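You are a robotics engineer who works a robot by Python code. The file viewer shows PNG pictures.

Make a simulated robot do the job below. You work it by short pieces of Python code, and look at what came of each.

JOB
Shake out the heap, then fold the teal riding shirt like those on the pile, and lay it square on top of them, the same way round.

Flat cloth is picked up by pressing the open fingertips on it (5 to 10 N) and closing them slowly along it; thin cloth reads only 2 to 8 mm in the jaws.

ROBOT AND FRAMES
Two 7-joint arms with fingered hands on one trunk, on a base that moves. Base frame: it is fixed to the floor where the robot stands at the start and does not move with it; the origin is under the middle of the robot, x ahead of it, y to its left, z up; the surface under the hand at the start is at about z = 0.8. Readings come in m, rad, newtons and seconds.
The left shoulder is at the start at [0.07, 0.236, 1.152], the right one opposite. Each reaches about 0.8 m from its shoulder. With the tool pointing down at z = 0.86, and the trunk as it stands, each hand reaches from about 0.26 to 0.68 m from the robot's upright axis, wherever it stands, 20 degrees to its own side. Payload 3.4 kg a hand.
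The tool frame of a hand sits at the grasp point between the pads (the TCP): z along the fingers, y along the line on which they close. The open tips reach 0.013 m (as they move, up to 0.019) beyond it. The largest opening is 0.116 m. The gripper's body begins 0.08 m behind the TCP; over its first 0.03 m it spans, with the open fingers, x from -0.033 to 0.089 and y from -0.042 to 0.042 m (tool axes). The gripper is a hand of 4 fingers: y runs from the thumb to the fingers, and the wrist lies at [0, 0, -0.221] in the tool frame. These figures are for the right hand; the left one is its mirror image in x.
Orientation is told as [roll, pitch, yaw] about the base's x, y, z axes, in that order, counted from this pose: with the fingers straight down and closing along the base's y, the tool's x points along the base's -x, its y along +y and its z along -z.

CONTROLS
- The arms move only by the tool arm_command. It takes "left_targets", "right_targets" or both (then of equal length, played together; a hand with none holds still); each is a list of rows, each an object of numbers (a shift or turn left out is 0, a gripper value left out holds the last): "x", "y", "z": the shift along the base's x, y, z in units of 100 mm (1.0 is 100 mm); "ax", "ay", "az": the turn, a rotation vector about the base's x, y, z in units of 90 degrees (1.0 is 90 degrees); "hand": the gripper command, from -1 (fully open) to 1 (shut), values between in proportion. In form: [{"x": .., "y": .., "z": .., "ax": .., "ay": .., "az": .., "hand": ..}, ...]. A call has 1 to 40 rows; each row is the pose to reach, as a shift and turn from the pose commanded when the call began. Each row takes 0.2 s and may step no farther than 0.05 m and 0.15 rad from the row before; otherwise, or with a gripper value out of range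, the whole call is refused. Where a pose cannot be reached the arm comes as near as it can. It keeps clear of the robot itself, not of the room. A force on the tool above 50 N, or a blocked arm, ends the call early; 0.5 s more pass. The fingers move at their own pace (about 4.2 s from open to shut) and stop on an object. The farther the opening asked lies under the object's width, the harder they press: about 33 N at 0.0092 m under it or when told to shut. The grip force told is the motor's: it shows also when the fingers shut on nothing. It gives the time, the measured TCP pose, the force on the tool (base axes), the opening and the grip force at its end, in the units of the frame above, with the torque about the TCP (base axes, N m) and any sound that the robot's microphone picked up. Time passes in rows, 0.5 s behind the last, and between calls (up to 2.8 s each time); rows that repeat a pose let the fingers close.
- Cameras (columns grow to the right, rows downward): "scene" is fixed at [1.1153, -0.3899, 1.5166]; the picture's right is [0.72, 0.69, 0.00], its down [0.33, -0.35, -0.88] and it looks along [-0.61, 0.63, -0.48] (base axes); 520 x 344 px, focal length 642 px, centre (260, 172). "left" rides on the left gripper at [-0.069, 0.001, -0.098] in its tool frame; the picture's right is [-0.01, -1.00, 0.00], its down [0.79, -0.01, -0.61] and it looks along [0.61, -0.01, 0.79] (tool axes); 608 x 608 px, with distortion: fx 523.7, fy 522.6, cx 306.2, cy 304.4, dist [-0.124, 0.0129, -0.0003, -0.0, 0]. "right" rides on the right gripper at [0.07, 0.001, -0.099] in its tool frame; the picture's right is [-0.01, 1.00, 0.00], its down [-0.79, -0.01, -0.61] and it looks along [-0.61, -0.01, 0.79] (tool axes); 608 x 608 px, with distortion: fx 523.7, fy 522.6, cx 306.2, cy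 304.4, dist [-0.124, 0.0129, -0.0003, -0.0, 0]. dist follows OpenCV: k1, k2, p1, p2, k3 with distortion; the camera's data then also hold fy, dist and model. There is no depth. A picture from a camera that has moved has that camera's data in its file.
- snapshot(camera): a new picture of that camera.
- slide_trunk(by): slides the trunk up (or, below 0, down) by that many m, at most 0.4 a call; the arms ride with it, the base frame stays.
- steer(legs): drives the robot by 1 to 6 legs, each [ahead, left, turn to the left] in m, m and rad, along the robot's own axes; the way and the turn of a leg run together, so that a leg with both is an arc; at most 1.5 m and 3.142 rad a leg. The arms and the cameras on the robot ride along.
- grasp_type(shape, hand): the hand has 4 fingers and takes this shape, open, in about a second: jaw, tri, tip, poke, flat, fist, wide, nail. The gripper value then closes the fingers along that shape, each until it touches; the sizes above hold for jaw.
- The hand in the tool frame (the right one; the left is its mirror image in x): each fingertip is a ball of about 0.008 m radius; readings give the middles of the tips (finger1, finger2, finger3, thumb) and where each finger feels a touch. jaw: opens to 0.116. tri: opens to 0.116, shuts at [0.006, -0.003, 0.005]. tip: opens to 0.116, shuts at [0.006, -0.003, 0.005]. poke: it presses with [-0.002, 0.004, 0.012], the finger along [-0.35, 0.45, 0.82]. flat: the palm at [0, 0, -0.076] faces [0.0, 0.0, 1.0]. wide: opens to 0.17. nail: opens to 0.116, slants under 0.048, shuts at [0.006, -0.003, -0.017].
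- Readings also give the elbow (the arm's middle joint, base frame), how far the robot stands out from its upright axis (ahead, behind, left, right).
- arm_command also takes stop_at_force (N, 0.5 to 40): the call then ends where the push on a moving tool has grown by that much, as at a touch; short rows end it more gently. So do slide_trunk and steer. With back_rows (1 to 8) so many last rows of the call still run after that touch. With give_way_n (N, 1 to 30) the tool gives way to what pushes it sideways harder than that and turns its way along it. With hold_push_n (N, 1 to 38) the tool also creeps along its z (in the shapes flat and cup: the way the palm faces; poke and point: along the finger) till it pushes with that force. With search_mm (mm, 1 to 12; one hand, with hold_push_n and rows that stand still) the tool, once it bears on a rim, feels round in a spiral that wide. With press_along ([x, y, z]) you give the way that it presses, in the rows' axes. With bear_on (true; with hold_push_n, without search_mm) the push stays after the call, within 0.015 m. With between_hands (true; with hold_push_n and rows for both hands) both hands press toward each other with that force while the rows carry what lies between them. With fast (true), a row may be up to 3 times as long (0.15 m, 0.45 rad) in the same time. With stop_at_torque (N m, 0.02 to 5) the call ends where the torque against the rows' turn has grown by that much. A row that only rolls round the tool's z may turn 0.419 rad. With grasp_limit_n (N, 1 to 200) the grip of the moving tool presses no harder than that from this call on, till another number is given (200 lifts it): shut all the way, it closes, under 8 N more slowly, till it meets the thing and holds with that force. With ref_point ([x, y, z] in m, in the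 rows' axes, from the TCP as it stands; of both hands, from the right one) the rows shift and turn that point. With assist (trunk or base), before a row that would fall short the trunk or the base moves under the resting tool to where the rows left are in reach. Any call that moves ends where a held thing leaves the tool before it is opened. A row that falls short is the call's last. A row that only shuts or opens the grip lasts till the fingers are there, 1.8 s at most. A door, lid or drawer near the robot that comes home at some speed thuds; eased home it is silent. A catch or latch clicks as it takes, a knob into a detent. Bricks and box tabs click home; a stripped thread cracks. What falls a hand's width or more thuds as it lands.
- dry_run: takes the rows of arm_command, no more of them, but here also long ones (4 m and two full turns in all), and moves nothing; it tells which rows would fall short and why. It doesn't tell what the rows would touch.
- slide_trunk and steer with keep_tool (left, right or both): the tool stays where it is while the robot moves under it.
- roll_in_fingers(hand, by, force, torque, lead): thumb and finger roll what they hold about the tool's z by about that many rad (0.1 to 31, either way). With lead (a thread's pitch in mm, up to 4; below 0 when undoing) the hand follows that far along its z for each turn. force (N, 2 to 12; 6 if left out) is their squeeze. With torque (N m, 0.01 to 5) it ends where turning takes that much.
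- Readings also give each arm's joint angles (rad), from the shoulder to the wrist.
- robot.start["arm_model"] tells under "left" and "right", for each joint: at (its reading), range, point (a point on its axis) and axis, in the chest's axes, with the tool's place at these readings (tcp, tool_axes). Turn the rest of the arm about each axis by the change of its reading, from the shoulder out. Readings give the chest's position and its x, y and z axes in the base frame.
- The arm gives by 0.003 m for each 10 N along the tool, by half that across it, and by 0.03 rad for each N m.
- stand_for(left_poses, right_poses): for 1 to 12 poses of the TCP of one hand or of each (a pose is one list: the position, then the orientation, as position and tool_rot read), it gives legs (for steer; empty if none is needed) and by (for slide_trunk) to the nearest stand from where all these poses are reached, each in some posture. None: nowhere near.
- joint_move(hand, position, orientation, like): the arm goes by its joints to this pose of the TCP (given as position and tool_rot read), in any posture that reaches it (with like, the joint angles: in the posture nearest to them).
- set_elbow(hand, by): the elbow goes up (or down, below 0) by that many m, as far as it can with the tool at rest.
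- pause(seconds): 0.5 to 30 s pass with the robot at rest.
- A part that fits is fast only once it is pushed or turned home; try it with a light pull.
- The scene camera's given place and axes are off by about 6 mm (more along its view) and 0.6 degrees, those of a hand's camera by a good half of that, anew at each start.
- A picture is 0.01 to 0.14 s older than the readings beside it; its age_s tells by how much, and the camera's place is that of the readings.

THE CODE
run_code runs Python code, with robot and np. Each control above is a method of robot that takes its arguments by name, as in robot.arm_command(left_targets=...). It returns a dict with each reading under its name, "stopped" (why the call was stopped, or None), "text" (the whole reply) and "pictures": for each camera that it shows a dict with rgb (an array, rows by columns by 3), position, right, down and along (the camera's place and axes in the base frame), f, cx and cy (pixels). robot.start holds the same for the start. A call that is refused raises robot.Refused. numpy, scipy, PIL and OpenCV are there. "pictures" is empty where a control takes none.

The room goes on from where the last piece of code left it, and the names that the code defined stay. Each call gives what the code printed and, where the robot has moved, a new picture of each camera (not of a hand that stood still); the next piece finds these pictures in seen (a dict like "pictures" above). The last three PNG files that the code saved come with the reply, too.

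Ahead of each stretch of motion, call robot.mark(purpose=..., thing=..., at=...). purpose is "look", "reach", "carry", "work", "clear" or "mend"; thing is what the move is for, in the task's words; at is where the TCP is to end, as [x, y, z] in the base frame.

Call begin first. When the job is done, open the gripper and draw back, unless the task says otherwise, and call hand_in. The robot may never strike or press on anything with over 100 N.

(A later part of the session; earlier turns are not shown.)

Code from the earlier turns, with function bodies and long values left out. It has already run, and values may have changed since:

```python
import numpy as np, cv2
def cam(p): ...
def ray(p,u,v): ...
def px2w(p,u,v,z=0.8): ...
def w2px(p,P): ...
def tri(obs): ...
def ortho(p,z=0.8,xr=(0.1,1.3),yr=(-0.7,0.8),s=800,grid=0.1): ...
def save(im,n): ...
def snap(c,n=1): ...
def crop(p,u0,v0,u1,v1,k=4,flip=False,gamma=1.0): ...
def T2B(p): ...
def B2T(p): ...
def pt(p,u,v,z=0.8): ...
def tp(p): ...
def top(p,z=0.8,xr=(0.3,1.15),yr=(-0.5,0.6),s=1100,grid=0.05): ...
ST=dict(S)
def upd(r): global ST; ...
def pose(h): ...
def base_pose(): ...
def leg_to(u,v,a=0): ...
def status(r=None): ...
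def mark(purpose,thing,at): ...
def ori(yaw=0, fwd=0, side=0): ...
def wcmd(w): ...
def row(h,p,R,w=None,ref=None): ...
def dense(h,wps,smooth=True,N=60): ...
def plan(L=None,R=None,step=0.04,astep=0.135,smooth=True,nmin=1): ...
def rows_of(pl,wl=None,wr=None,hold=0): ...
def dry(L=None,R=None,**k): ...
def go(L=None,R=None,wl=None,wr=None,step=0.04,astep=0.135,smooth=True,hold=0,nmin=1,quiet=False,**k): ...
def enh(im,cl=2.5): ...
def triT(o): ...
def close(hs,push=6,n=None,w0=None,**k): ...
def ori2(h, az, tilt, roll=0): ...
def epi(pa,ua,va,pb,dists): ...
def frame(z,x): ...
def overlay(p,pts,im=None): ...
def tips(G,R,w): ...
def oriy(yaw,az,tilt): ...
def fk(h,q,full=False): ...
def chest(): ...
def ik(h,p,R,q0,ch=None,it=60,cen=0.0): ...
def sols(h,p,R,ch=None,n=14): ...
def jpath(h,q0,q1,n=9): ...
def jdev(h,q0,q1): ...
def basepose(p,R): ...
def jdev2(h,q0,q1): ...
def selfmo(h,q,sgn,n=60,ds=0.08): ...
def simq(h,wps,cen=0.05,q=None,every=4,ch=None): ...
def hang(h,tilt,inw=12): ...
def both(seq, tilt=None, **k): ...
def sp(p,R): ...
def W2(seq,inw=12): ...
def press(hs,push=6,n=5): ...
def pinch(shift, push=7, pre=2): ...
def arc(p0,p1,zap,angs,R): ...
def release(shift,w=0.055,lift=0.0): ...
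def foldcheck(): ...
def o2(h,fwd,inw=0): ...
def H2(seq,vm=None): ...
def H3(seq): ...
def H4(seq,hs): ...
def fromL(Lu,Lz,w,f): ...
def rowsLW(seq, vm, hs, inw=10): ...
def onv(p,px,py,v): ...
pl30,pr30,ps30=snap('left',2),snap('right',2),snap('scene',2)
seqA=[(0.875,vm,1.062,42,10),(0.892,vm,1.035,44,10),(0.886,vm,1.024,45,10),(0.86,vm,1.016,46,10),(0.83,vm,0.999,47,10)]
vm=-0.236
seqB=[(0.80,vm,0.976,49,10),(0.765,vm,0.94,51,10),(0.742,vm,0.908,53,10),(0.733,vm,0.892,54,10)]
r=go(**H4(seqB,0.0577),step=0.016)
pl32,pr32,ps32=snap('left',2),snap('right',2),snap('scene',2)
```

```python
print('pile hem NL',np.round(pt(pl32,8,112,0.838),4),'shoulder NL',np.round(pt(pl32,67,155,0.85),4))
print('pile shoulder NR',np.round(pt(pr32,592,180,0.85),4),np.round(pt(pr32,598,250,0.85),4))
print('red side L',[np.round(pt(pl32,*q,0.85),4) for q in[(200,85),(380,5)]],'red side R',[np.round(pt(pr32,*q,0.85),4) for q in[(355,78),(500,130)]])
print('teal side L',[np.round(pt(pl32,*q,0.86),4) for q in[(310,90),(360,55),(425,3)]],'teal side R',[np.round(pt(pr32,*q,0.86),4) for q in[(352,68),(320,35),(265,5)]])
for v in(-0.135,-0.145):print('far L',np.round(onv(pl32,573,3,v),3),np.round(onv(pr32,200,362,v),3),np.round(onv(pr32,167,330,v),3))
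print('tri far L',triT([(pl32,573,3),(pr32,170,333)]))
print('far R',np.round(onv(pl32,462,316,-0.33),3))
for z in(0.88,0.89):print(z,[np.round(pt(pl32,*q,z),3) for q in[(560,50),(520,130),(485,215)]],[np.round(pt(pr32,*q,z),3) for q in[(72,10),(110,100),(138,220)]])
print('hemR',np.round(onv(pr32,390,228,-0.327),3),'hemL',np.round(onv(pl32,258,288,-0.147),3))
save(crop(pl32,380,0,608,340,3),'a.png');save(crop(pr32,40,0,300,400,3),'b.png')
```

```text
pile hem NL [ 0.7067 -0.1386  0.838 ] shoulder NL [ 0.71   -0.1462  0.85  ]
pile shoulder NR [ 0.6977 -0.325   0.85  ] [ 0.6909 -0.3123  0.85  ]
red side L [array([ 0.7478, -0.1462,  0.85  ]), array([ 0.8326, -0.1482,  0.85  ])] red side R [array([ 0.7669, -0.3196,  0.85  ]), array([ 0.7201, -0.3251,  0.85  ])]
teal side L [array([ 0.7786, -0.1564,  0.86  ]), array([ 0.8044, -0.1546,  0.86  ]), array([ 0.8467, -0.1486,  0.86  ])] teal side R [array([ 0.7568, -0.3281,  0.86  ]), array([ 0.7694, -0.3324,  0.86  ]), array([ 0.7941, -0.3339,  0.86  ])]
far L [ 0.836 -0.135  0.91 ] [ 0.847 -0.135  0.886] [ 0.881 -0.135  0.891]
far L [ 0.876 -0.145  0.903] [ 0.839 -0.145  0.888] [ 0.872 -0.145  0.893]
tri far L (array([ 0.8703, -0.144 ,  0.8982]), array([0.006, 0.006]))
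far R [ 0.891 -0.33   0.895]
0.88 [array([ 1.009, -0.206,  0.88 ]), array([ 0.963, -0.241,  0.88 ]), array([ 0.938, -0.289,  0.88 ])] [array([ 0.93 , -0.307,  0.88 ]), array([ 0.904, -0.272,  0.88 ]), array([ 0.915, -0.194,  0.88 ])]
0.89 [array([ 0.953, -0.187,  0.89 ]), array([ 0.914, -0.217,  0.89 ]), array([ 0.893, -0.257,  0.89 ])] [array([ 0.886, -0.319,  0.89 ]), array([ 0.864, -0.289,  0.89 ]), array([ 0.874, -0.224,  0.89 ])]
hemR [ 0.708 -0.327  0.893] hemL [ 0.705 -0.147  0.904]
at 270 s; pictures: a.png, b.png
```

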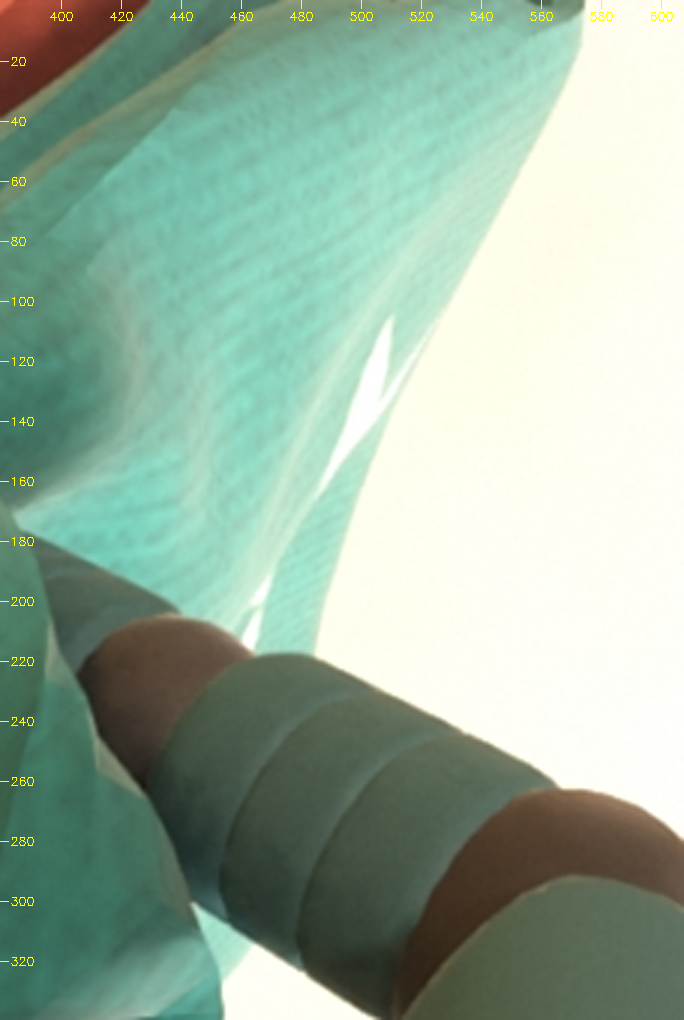

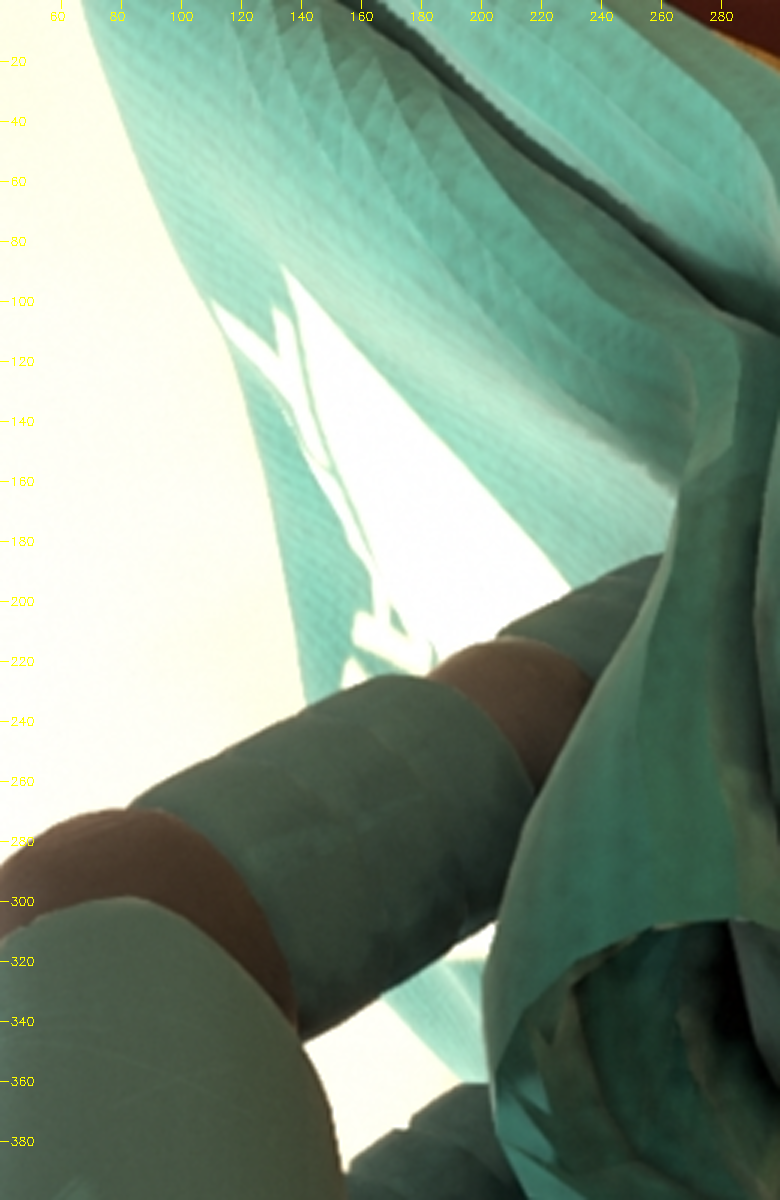

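```python
s3=[(0.727,0.880,0.008,54),(0.726,0.878,0.0135,54),(0.725,0.876,0.019,54),(0.724,0.874,0.0245,54),(0.723,0.872,0.030,54),(0.721,0.871,0.0355,54),(0.717,0.870,0.041,54),(0.711,0.870,0.0465,54),(0.703,0.870,0.052,54),(0.693,0.870,0.056,54),(0.681,0.870,0.06,54),(0.668,0.872,0.06,53),(0.656,0.88,0.06,52),(0.652,0.90,0.06,49)]
kw=rowsLW(s3,-0.233,0.0577)
t=robot.dry_run(**kw)['text'];print(t)
if 'every row is in reach' in t:
    mark('clear','folded teal riding shirt on the pile',[0.673,-0.233,0.932])
    r=upd(robot.arm_command(**kw));status(r)
    pl33,pr33=snap('left',2),snap('right',2)
    save(np.rot90(pl33['rgb'],1),'a.png');save(np.rot90(pr33['rgb'],-1),'b.png')
```

```text
every row is in reach
left fingertips at the last pose, as now bent (base frame): [[0.683, 0.094, 0.925], [0.692, 0.057, 0.928], [0.704, 0.062, 0.941], [0.696, 0.098, 0.938]]
right fingertips at the last pose, as now bent (base frame): [[0.738, -0.048, 0.926], [0.719, -0.015, 0.927], [0.731, -0.01, 0.941], [0.75, -0.042, 0.938]]
t 274.2 base [ 0.208 -0.235  0.009] chest z 1.0011
left [ 0.6732 -0.1761  0.9324] z [ 0.75 -0.17 -0.64] y [-0.65 -0.   -0.76] F [-2.5  2.  -1.5] w 0.0595 gf 0.1 q [2.49, 0.61, -2.11, 2.35, -1.95, 1.01, 1.81]
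right [ 0.6733 -0.2907  0.932 ] z [ 0.75  0.17 -0.64] y [-0.65 -0.   -0.76] F [-0.2 -3.  -0.6] w 0.0595 gf 0.1 q [2.04, 0.73, -1.71, 2.35, 1.06, -1.33, -1.48]
at 274 s; pictures: scene, right, left, a.png, b.png
```

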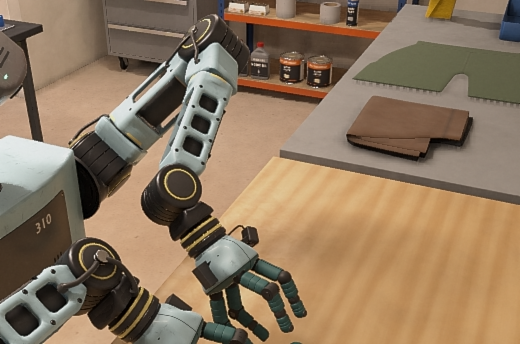

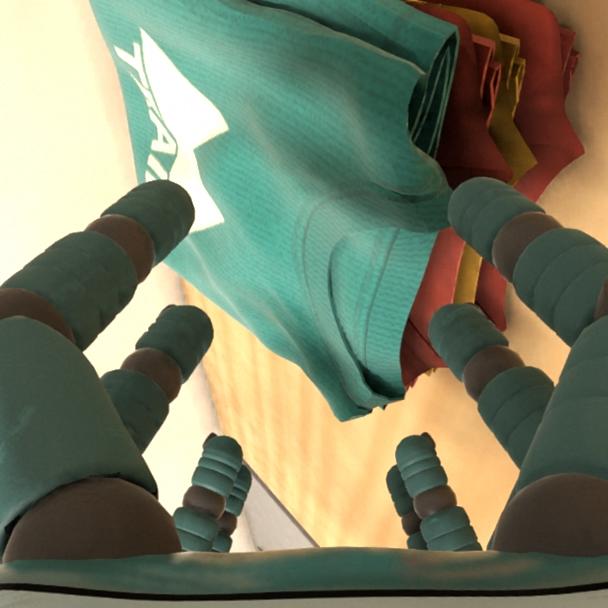

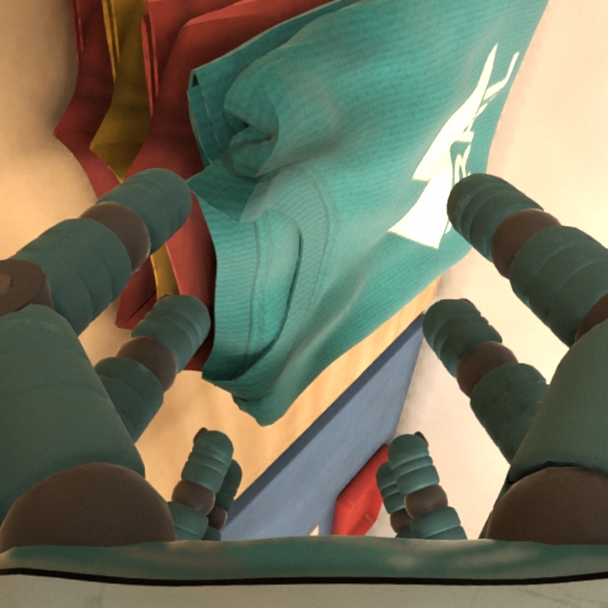

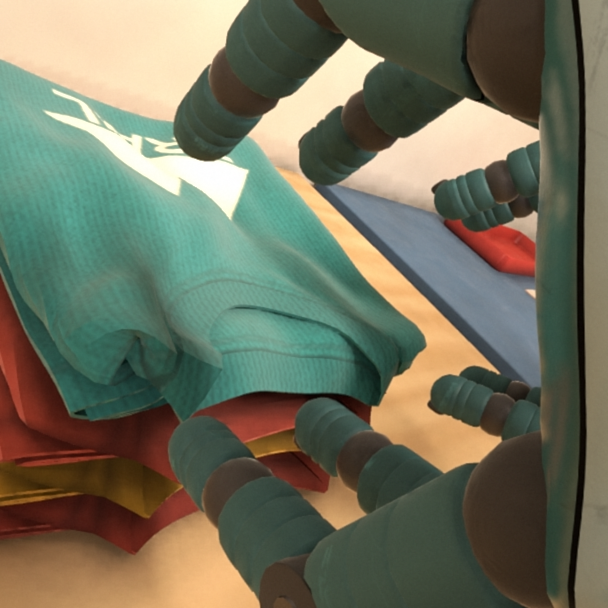

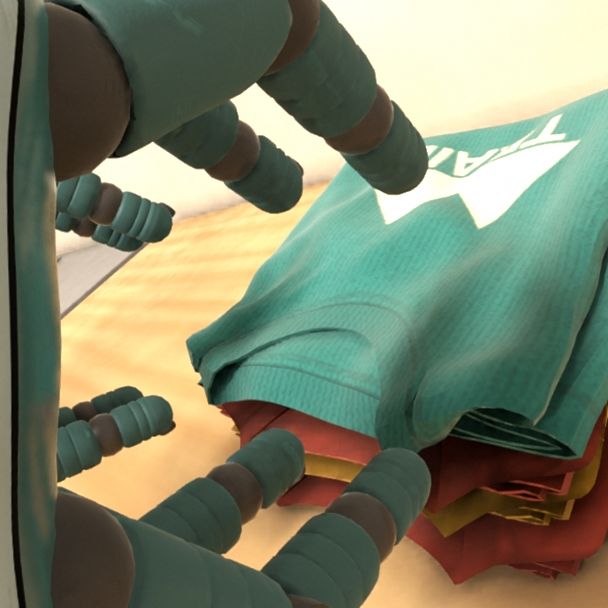

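```python
save(np.rot90(crop(pl33,40,0,400,440,3,gamma=0.7),1),'a.png'); save(np.rot90(crop(pr33,240,0,600,440,3,gamma=0.7),-1),'b.png')
print('print peak L',triT([(pl33,387,231),(pr33,224,222)]),triT([(pl33,412,178),(pr33,224,222)]),triT([(pl33,387,231),(pr33,229,128)]))
print('print corners',triT([(pl33,438,249),(pr33,140,27)]))
print('Lneck',triT([(pl33,187,182),(pr33,404,399)]),'Rneck',triT([(pl33,202,377),(pr33,452,195)]))
print('Lsh',triT([(pl33,228,92),(pr33,342,421)]),'Rsh',triT([(pl33,265,425),(pr33,420,72)]))
print('hemL',np.round(pt(pl33,190,72,0.858),4),'hemR',np.round(pt(pr33,457,26,0.858),4))
```

```text
print peak L (array([ 0.7679, -0.2354,  0.8979]), array([0.0004, 0.0004])) (array([ 0.7871, -0.2198,  0.8914]), array([0.0041, 0.0041])) (array([ 0.7946, -0.2617,  0.8783]), array([0.0045, 0.0045]))
print corners (array([ 0.8417, -0.2977,  0.8893]), array([0.0041, 0.0041]))
Lneck (array([ 0.6802, -0.1772,  0.8751]), array([0.0048, 0.0048])) Rneck (array([ 0.6805, -0.2819,  0.8666]), array([0.0006, 0.0006]))
Lsh (array([ 0.6957, -0.1505,  0.8883]), array([0.0015, 0.0015])) Rsh (array([ 0.6927, -0.3216,  0.8838]), array([0.0057, 0.0057]))
hemL [ 0.7053 -0.1564  0.858 ] hemR [ 0.6946 -0.3272  0.858 ]
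at 274 s; pictures: a.png, b.png
```

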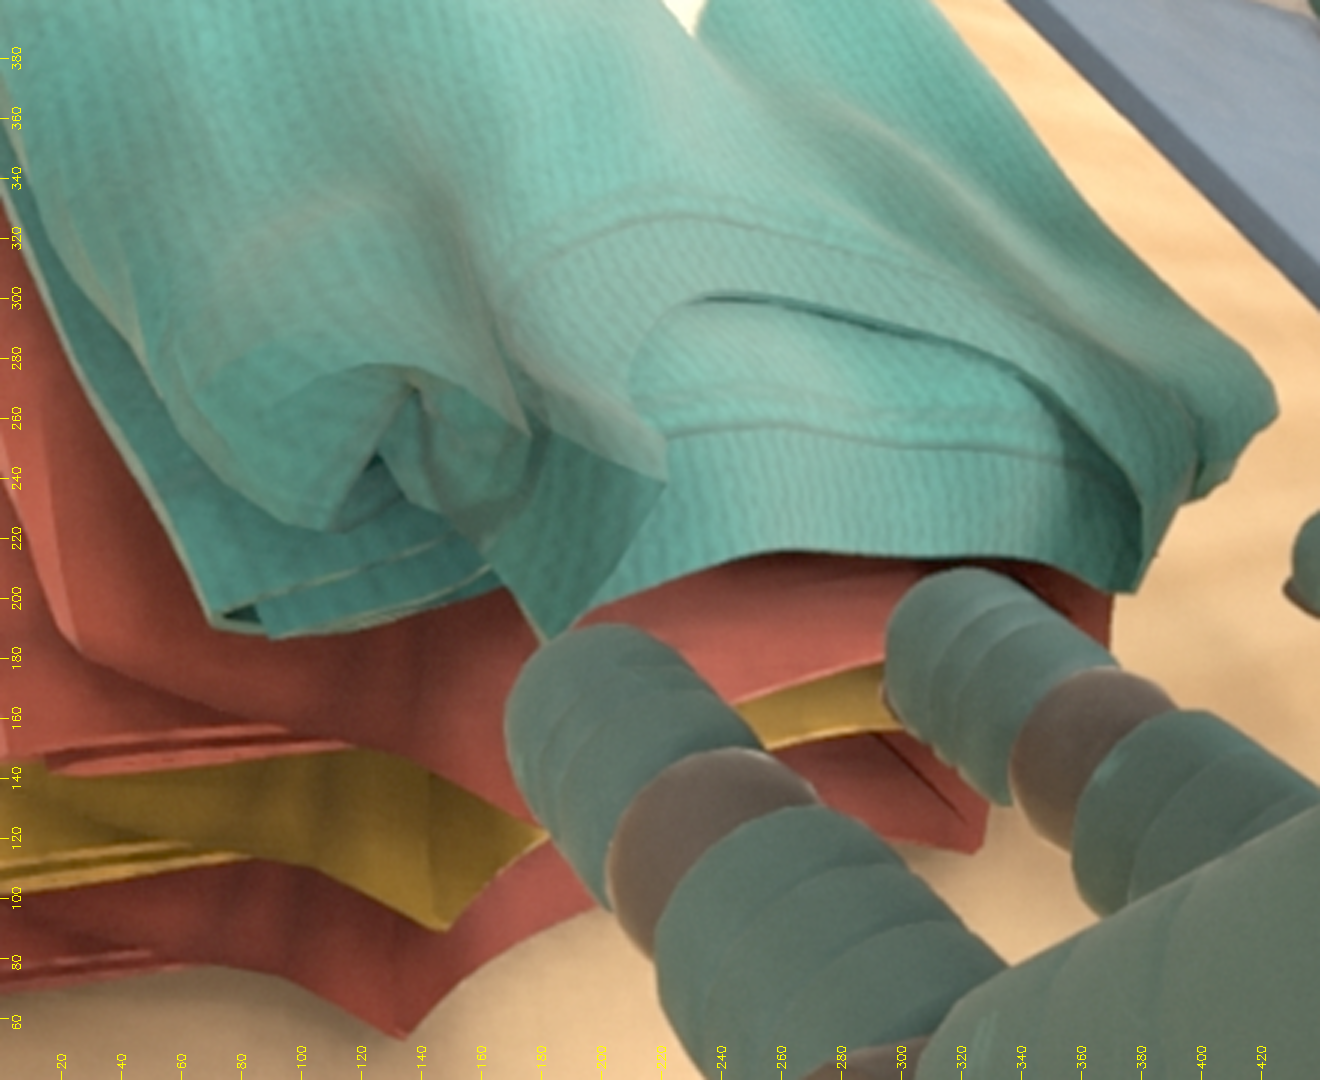

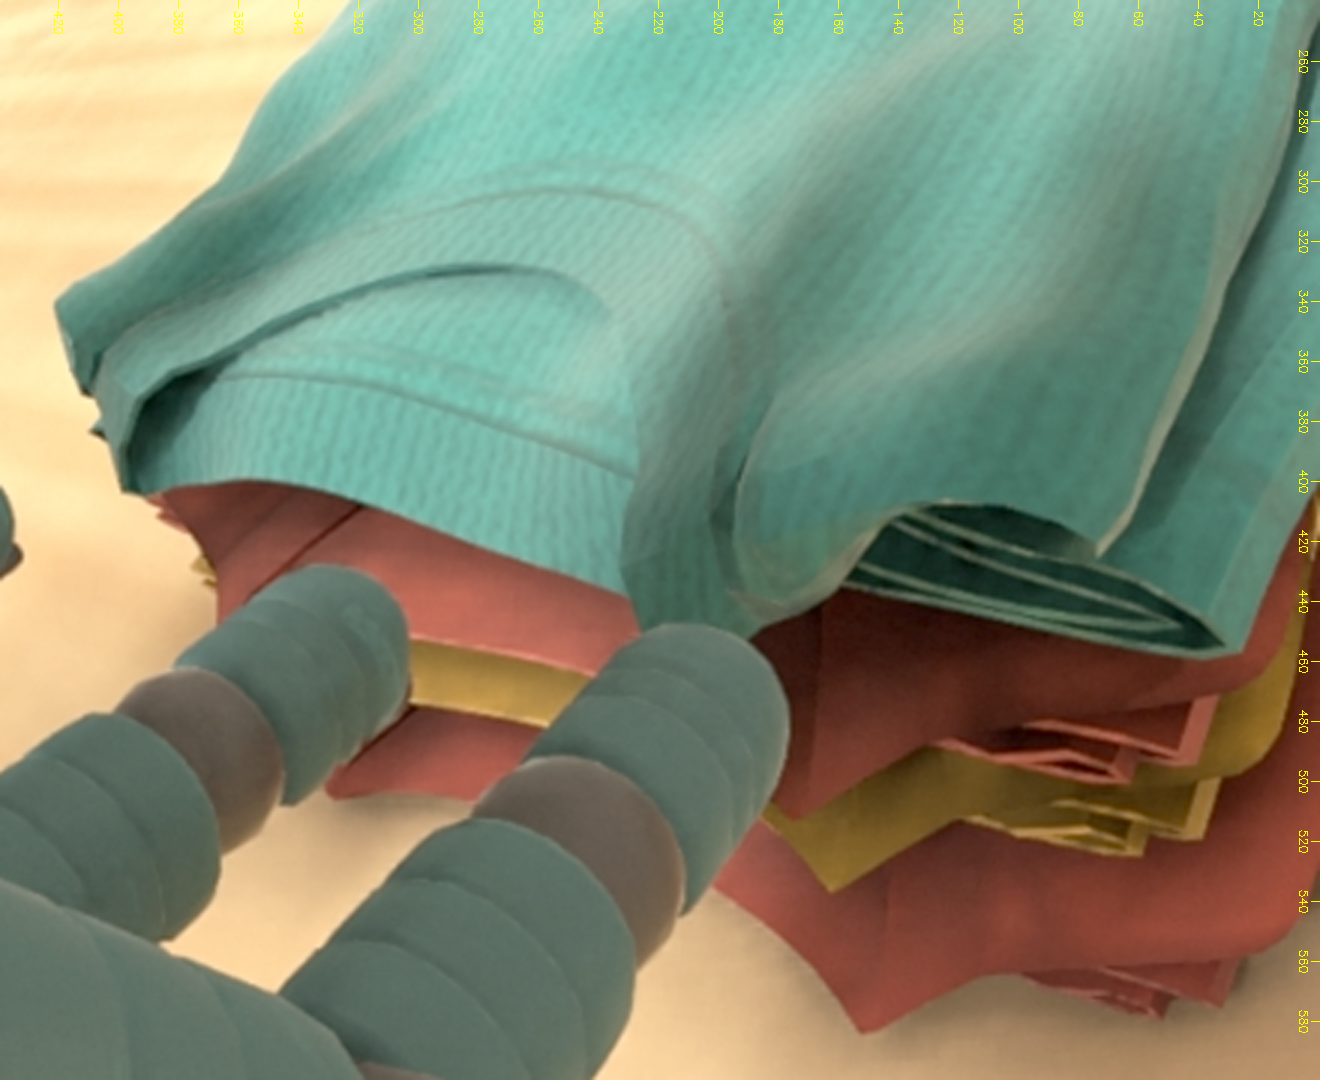

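```python
sq=[(0.69,-0.234,0.99,38,7),(0.75,-0.234,1.05,15,0)]
wp=dict(L=[([0.69,-0.15,0.99],o2('left',38,7)),([0.75,-0.11,1.05],o2('left',15,0))],R=[([0.69,-0.318,0.99],o2('right',38,7)),([0.75,-0.358,1.05],o2('right',15,0))])
r=dry(**wp)
if 'every row is in reach' in r['text']:
    mark('clear','folded teal riding shirt on the pile',[0.75,-0.234,1.05])
    r=go(**wp,wl=0.116,wr=0.116,step=0.025,astep=0.08)
    robot.pause(seconds=0.5) if ST['left_grip_width']<0.1 else None
    pl34,pr34=snap('left',2),snap('right',2)
    save(top(pl34,0.87,(0.62,1.0),(-0.42,-0.05),2200),'a.png');save(top(pr34,0.87,(0.62,1.0),(-0.42,-0.05),2200),'b.png')
```

```text
5 rows: every row is in reach
left fingertips at the last pose, as now bent (base frame): [[0.699, 0.172, 1.036], [0.713, 0.136, 1.035], [0.781, 0.162, 1.055], [0.768, 0.198, 1.055]]
right fingertips at the last pose, as now bent (base frame): [[0.802, -0.096, 1.037], [0.788, -0.061, 1.037], [0.857, -0.034, 1.055], [0.871, -0.07, 1.055]]
t 276.6 base [ 0.208 -0.235  0.009] chest z 1.0027
left [ 0.7494 -0.1096  1.0499] z [ 0.26 -0.01 -0.97] y [-0.97  0.   -0.26] F [-1.5  0.7 -0.7] w 0.1146 gf 0.0 q [2.37, 0.4, -1.94, 1.26, -1.06, 1.59, 0.76]
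right [ 0.7496 -0.3581  1.0513] z [ 0.26 -0.   -0.97] y [-0.97  0.   -0.26] F [ 0.2 -0.6 -1. ] w 0.1158 gf 0.0 q [2.14, 0.44, -1.57, 1.25, 1.8, -1.78, -2.3]
at 277 s; pictures: scene, right, left, a.png, b.png
```

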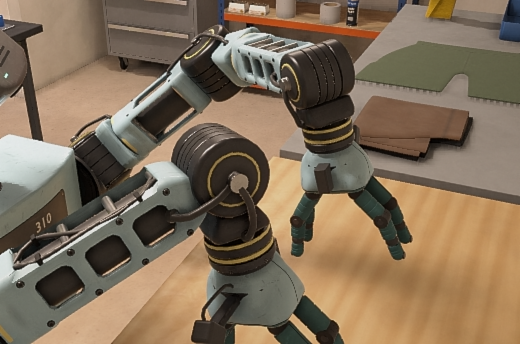

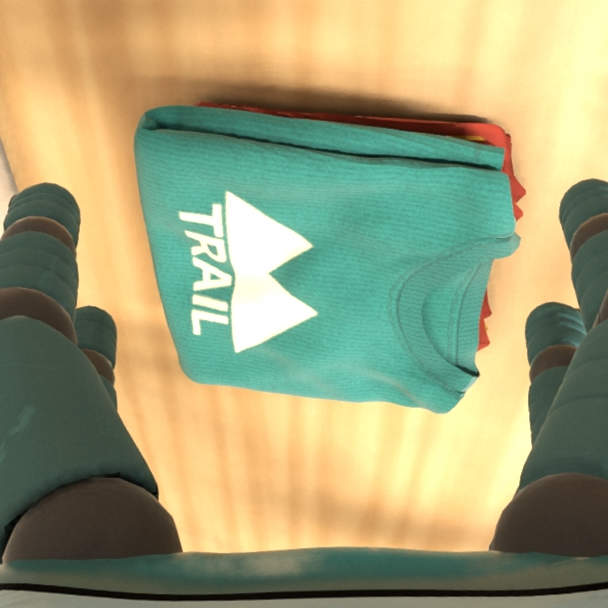

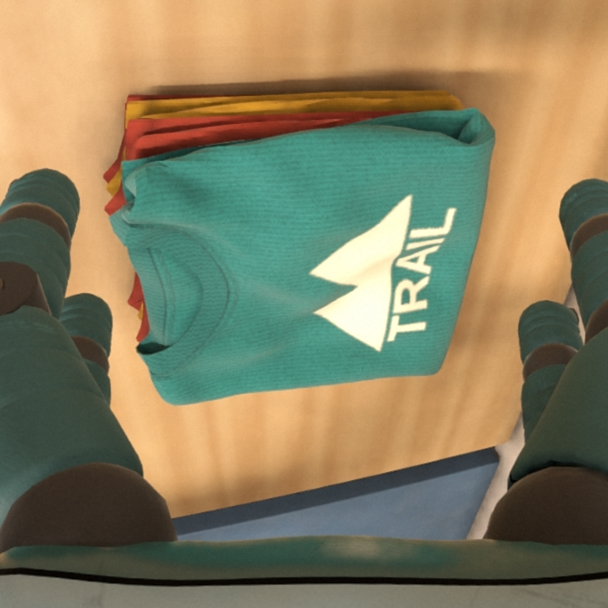

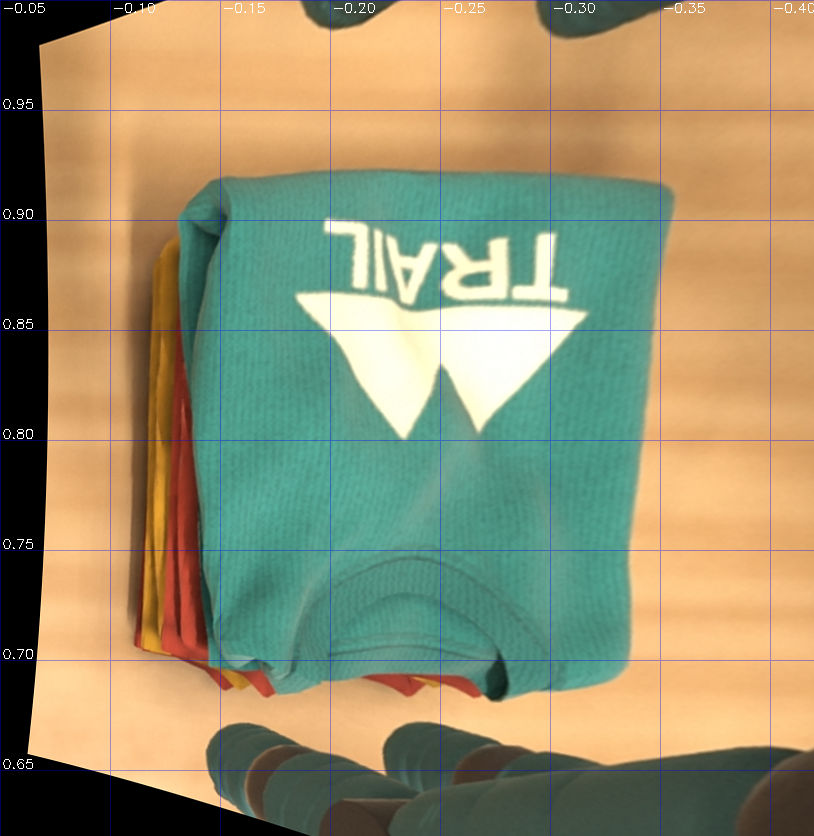

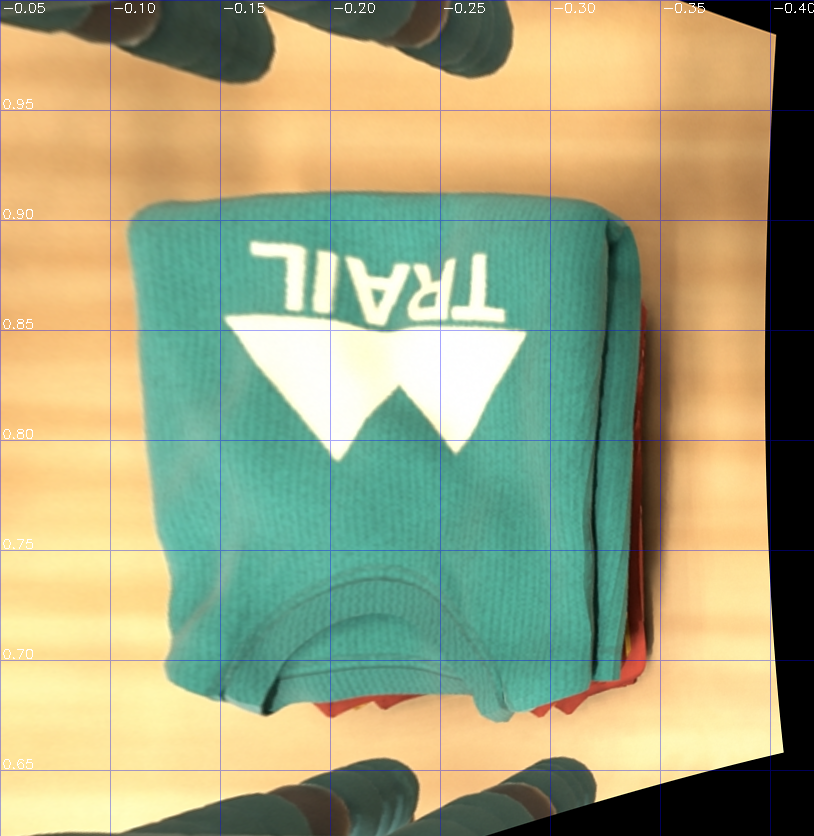

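```python
prs={'print L corner':((411,195),(235,353)),'print R corner':((379,351),(226,191)),'peak L':((309,273),(318,313)),'peak R':((313,313),(314,246)),'notch':((357,286),(269,273)),'L letter end':((456,209),(194,335)),'neck L':((122,244),(479,376)),'collar front':((203,295),(426,318))}
for k,(a,b) in prs.items(): print(k,triT([(pl34,*a),(pr34,*b)]))
print('left side',[np.round(pt(pl34,*q,0.86),3) for q in[(123,161),(250,141),(400,113),(475,110)]])
print('right side',[np.round(pt(pr34,*q,0.86),3) for q in[(503,148),(400,131),(250,111),(160,106)]])
print('red left side',[np.round(pt(pl34,*q,0.84),3) for q in[(128,120),(250,115),(380,112)]])
print('far L',[np.round(pt(pl34,*q,0.875),3) for q in[(494,135),(480,230),(445,365)]],'far R',[np.round(pt(pr34,*q,0.875),3) for q in[(135,135),(150,240),(183,370)]])
# dense height from the two views
zs=np.arange(0.85,0.915,0.002);cost=[]
def nrm(im):
    g=im.astype(np.float32).mean(2);g=g-cv2.GaussianBlur(g,(0,0),5);return g/(np.sqrt(cv2.GaussianBlur(g*g,(0,0),8))+1)
save(crop(pl34,90,70,520,430,2,gamma=0.8),'a.png');save(crop(pr34,110,80,540,430,2,gamma=0.8),'b.png')
```

```text
print L corner (array([ 0.8501, -0.1718,  0.8928]), array([0.0041, 0.0041]))
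print R corner (array([ 0.8449, -0.2969,  0.888 ]), array([0.0036, 0.0036]))
peak L (array([ 0.7901, -0.2187,  0.89  ]), array([0.0046, 0.0046]))
peak R (array([ 0.7962, -0.2606,  0.8776]), array([0.005, 0.005]))
notch (array([ 0.8245, -0.2391,  0.8828]), array([0.0047, 0.0047]))
L letter end (array([ 0.8803, -0.1833,  0.8942]), array([0.0043, 0.0043]))
neck L (array([ 0.6842, -0.1856,  0.8865]), array([0.0065, 0.0065]))
collar front (array([ 0.7239, -0.2264,  0.8872]), array([0.0062, 0.0062]))
left side [array([ 0.697, -0.149,  0.86 ]), array([ 0.768, -0.145,  0.86 ]), array([ 0.858, -0.135,  0.86 ]), array([ 0.908, -0.136,  0.86 ])]
right side [array([ 0.691, -0.328,  0.86 ]), array([ 0.747, -0.332,  0.86 ]), array([ 0.834, -0.337,  0.86 ]), array([ 0.892, -0.337,  0.86 ])]
red left side [array([ 0.702, -0.133,  0.84 ]), array([ 0.772, -0.136,  0.84 ]), array([ 0.853, -0.14 ,  0.84 ])]
far L [array([ 0.915, -0.147,  0.875]), array([ 0.92 , -0.214,  0.875]), array([ 0.917, -0.342,  0.875])] far R [array([ 0.903, -0.323,  0.875]), array([ 0.908, -0.249,  0.875]), array([ 0.903, -0.125,  0.875])]
at 277 s; pictures: a.png, b.png
```

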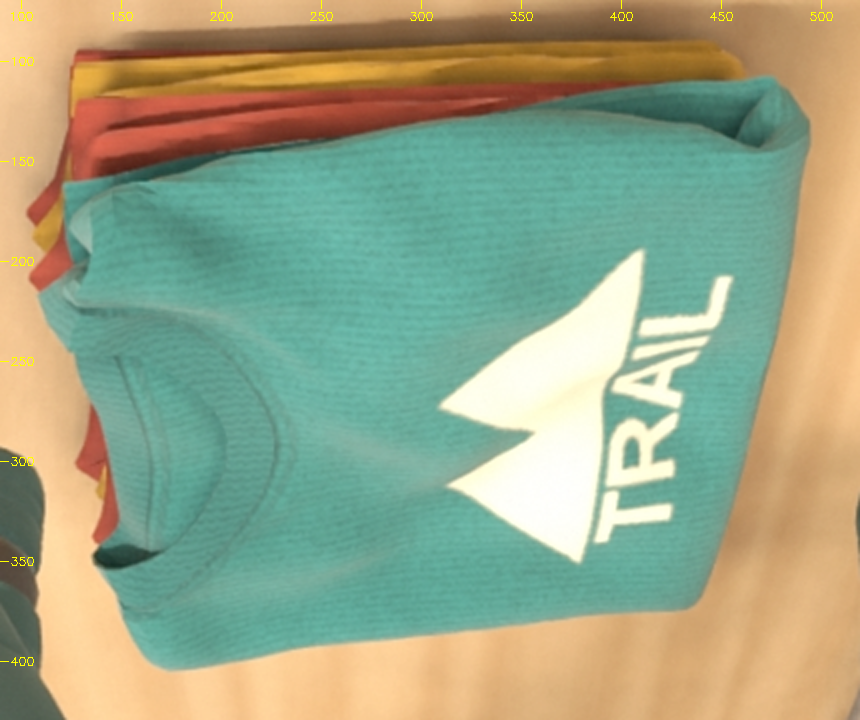

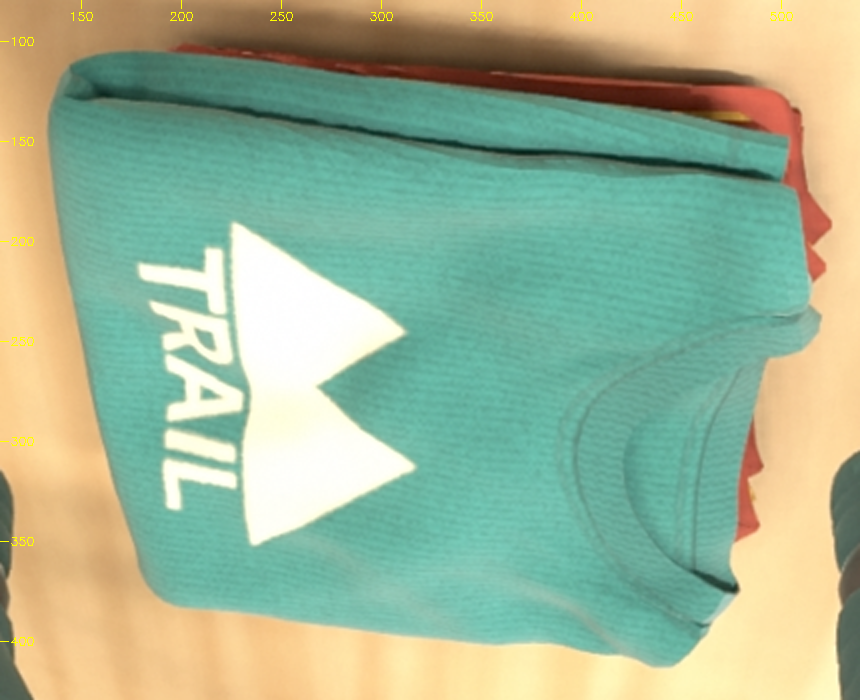

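```python
wp=dict(L=[([0.62,-0.09,1.07],o2('left',28,0))],R=[([0.62,-0.378,1.07],o2('right',28,0))])
r=dry(**wp)
if 'every row is in reach' in r['text']:
    mark('clear','folded teal riding shirt on the pile',[0.62,-0.234,1.07])
    r=go(**wp,step=0.03,astep=0.08)
    pl35,pr35=snap('left',2),snap('right',2)
    print('print corner',triT([(pl34,411,195),(pr34,235,353)]))
    save(top(pl35,0.87,(0.62,1.0),(-0.42,-0.05),1800),'a.png');save(top(pr35,0.87,(0.62,1.0),(-0.42,-0.05),1800),'b.png')
    save(np.hstack([robot.start['pictures']['scene']['rgb'],snap('scene',2)['rgb']]),'c.png')
```

```text
4 rows: every row is in reach
left fingertips at the last pose, as now bent (base frame): [[0.552, 0.136, 1.035], [0.566, 0.101, 1.034], [0.674, 0.143, 1.096], [0.661, 0.178, 1.097]]
right fingertips at the last pose, as now bent (base frame): [[0.669, -0.168, 1.034], [0.655, -0.133, 1.034], [0.764, -0.091, 1.096], [0.779, -0.126, 1.096]]
t 278.3 base [ 0.209 -0.235  0.009] chest z 1.0013
left [ 0.6211 -0.09    1.0697] z [ 0.47 -0.   -0.88] y [-0.88 -0.   -0.47] F [-2.   0.6 -1.2] w 0.1146 gf 0.1 q [2.67, 0.78, -1.86, 1.97, -1.12, 1.55, 1.13]
right [ 0.621  -0.3779  1.0689] z [ 0.47 -0.   -0.88] y [-0.88 -0.   -0.47] F [ 0.2 -1.6 -1.3] w 0.1158 gf 0.1 q [2.33, 0.8, -1.48, 1.98, 1.86, -1.76, -1.92]
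print corner (array([ 0.8501, -0.1718,  0.8928]), array([0.0041, 0.0041]))
at 278 s; pictures: scene, right, left, a.png, b.png, c.png
```

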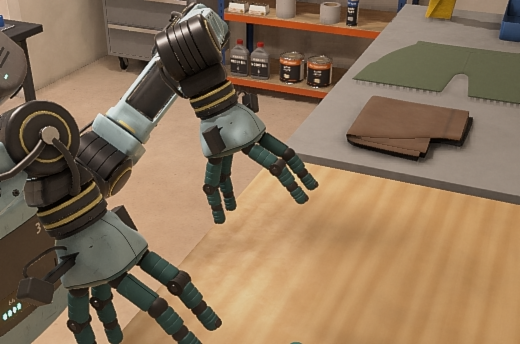

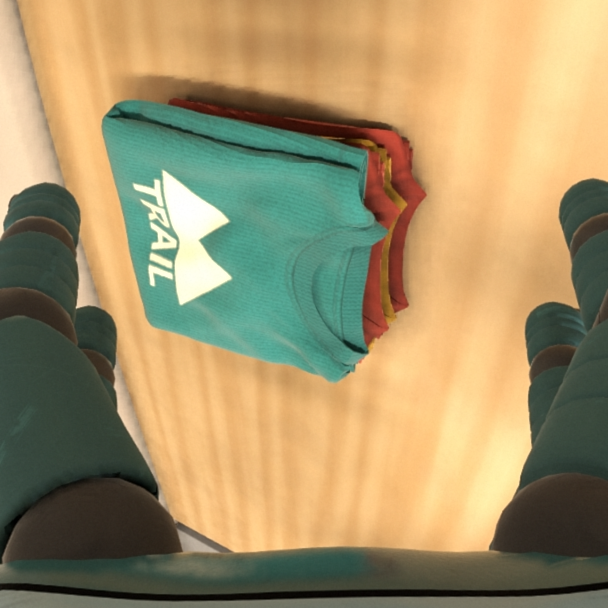

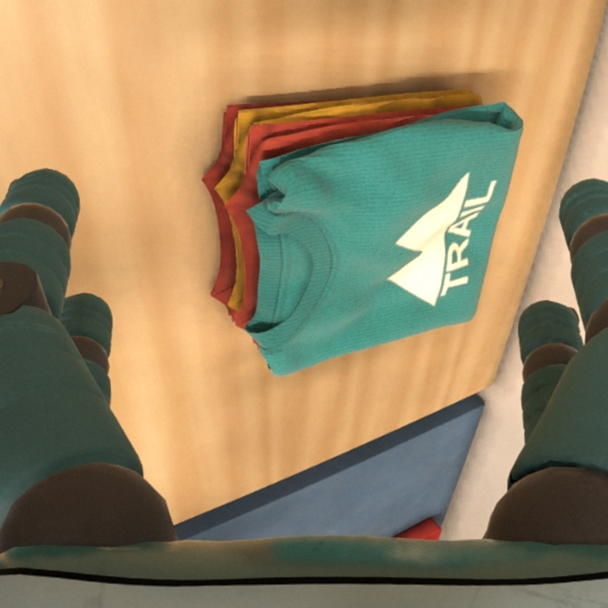

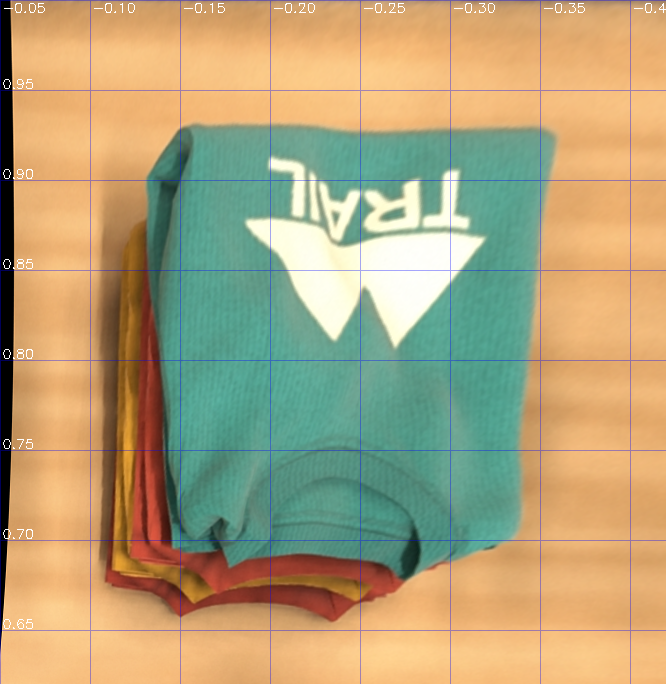

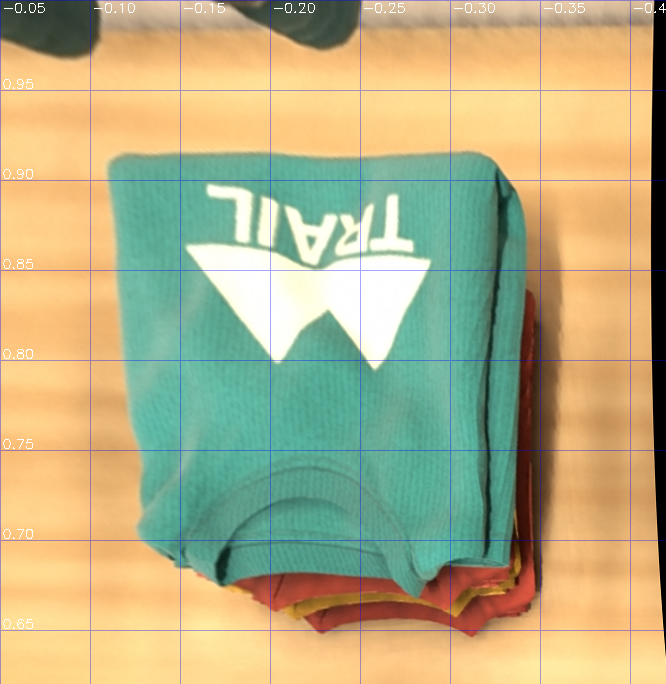

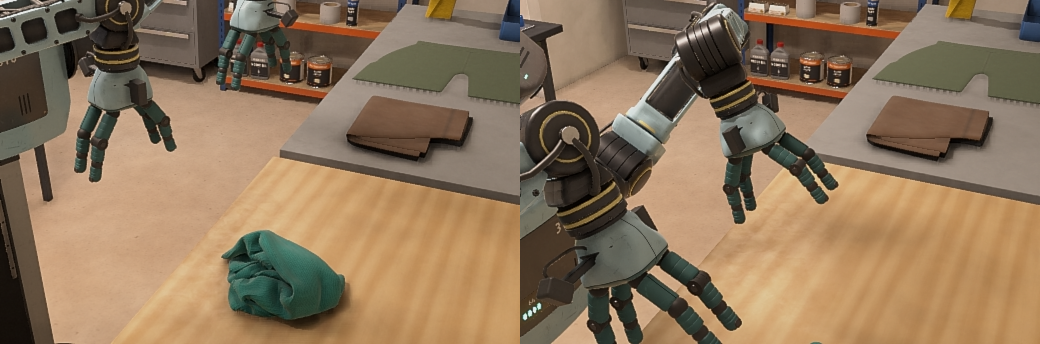

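Request:
hand_in()

```text
Handed in.
```

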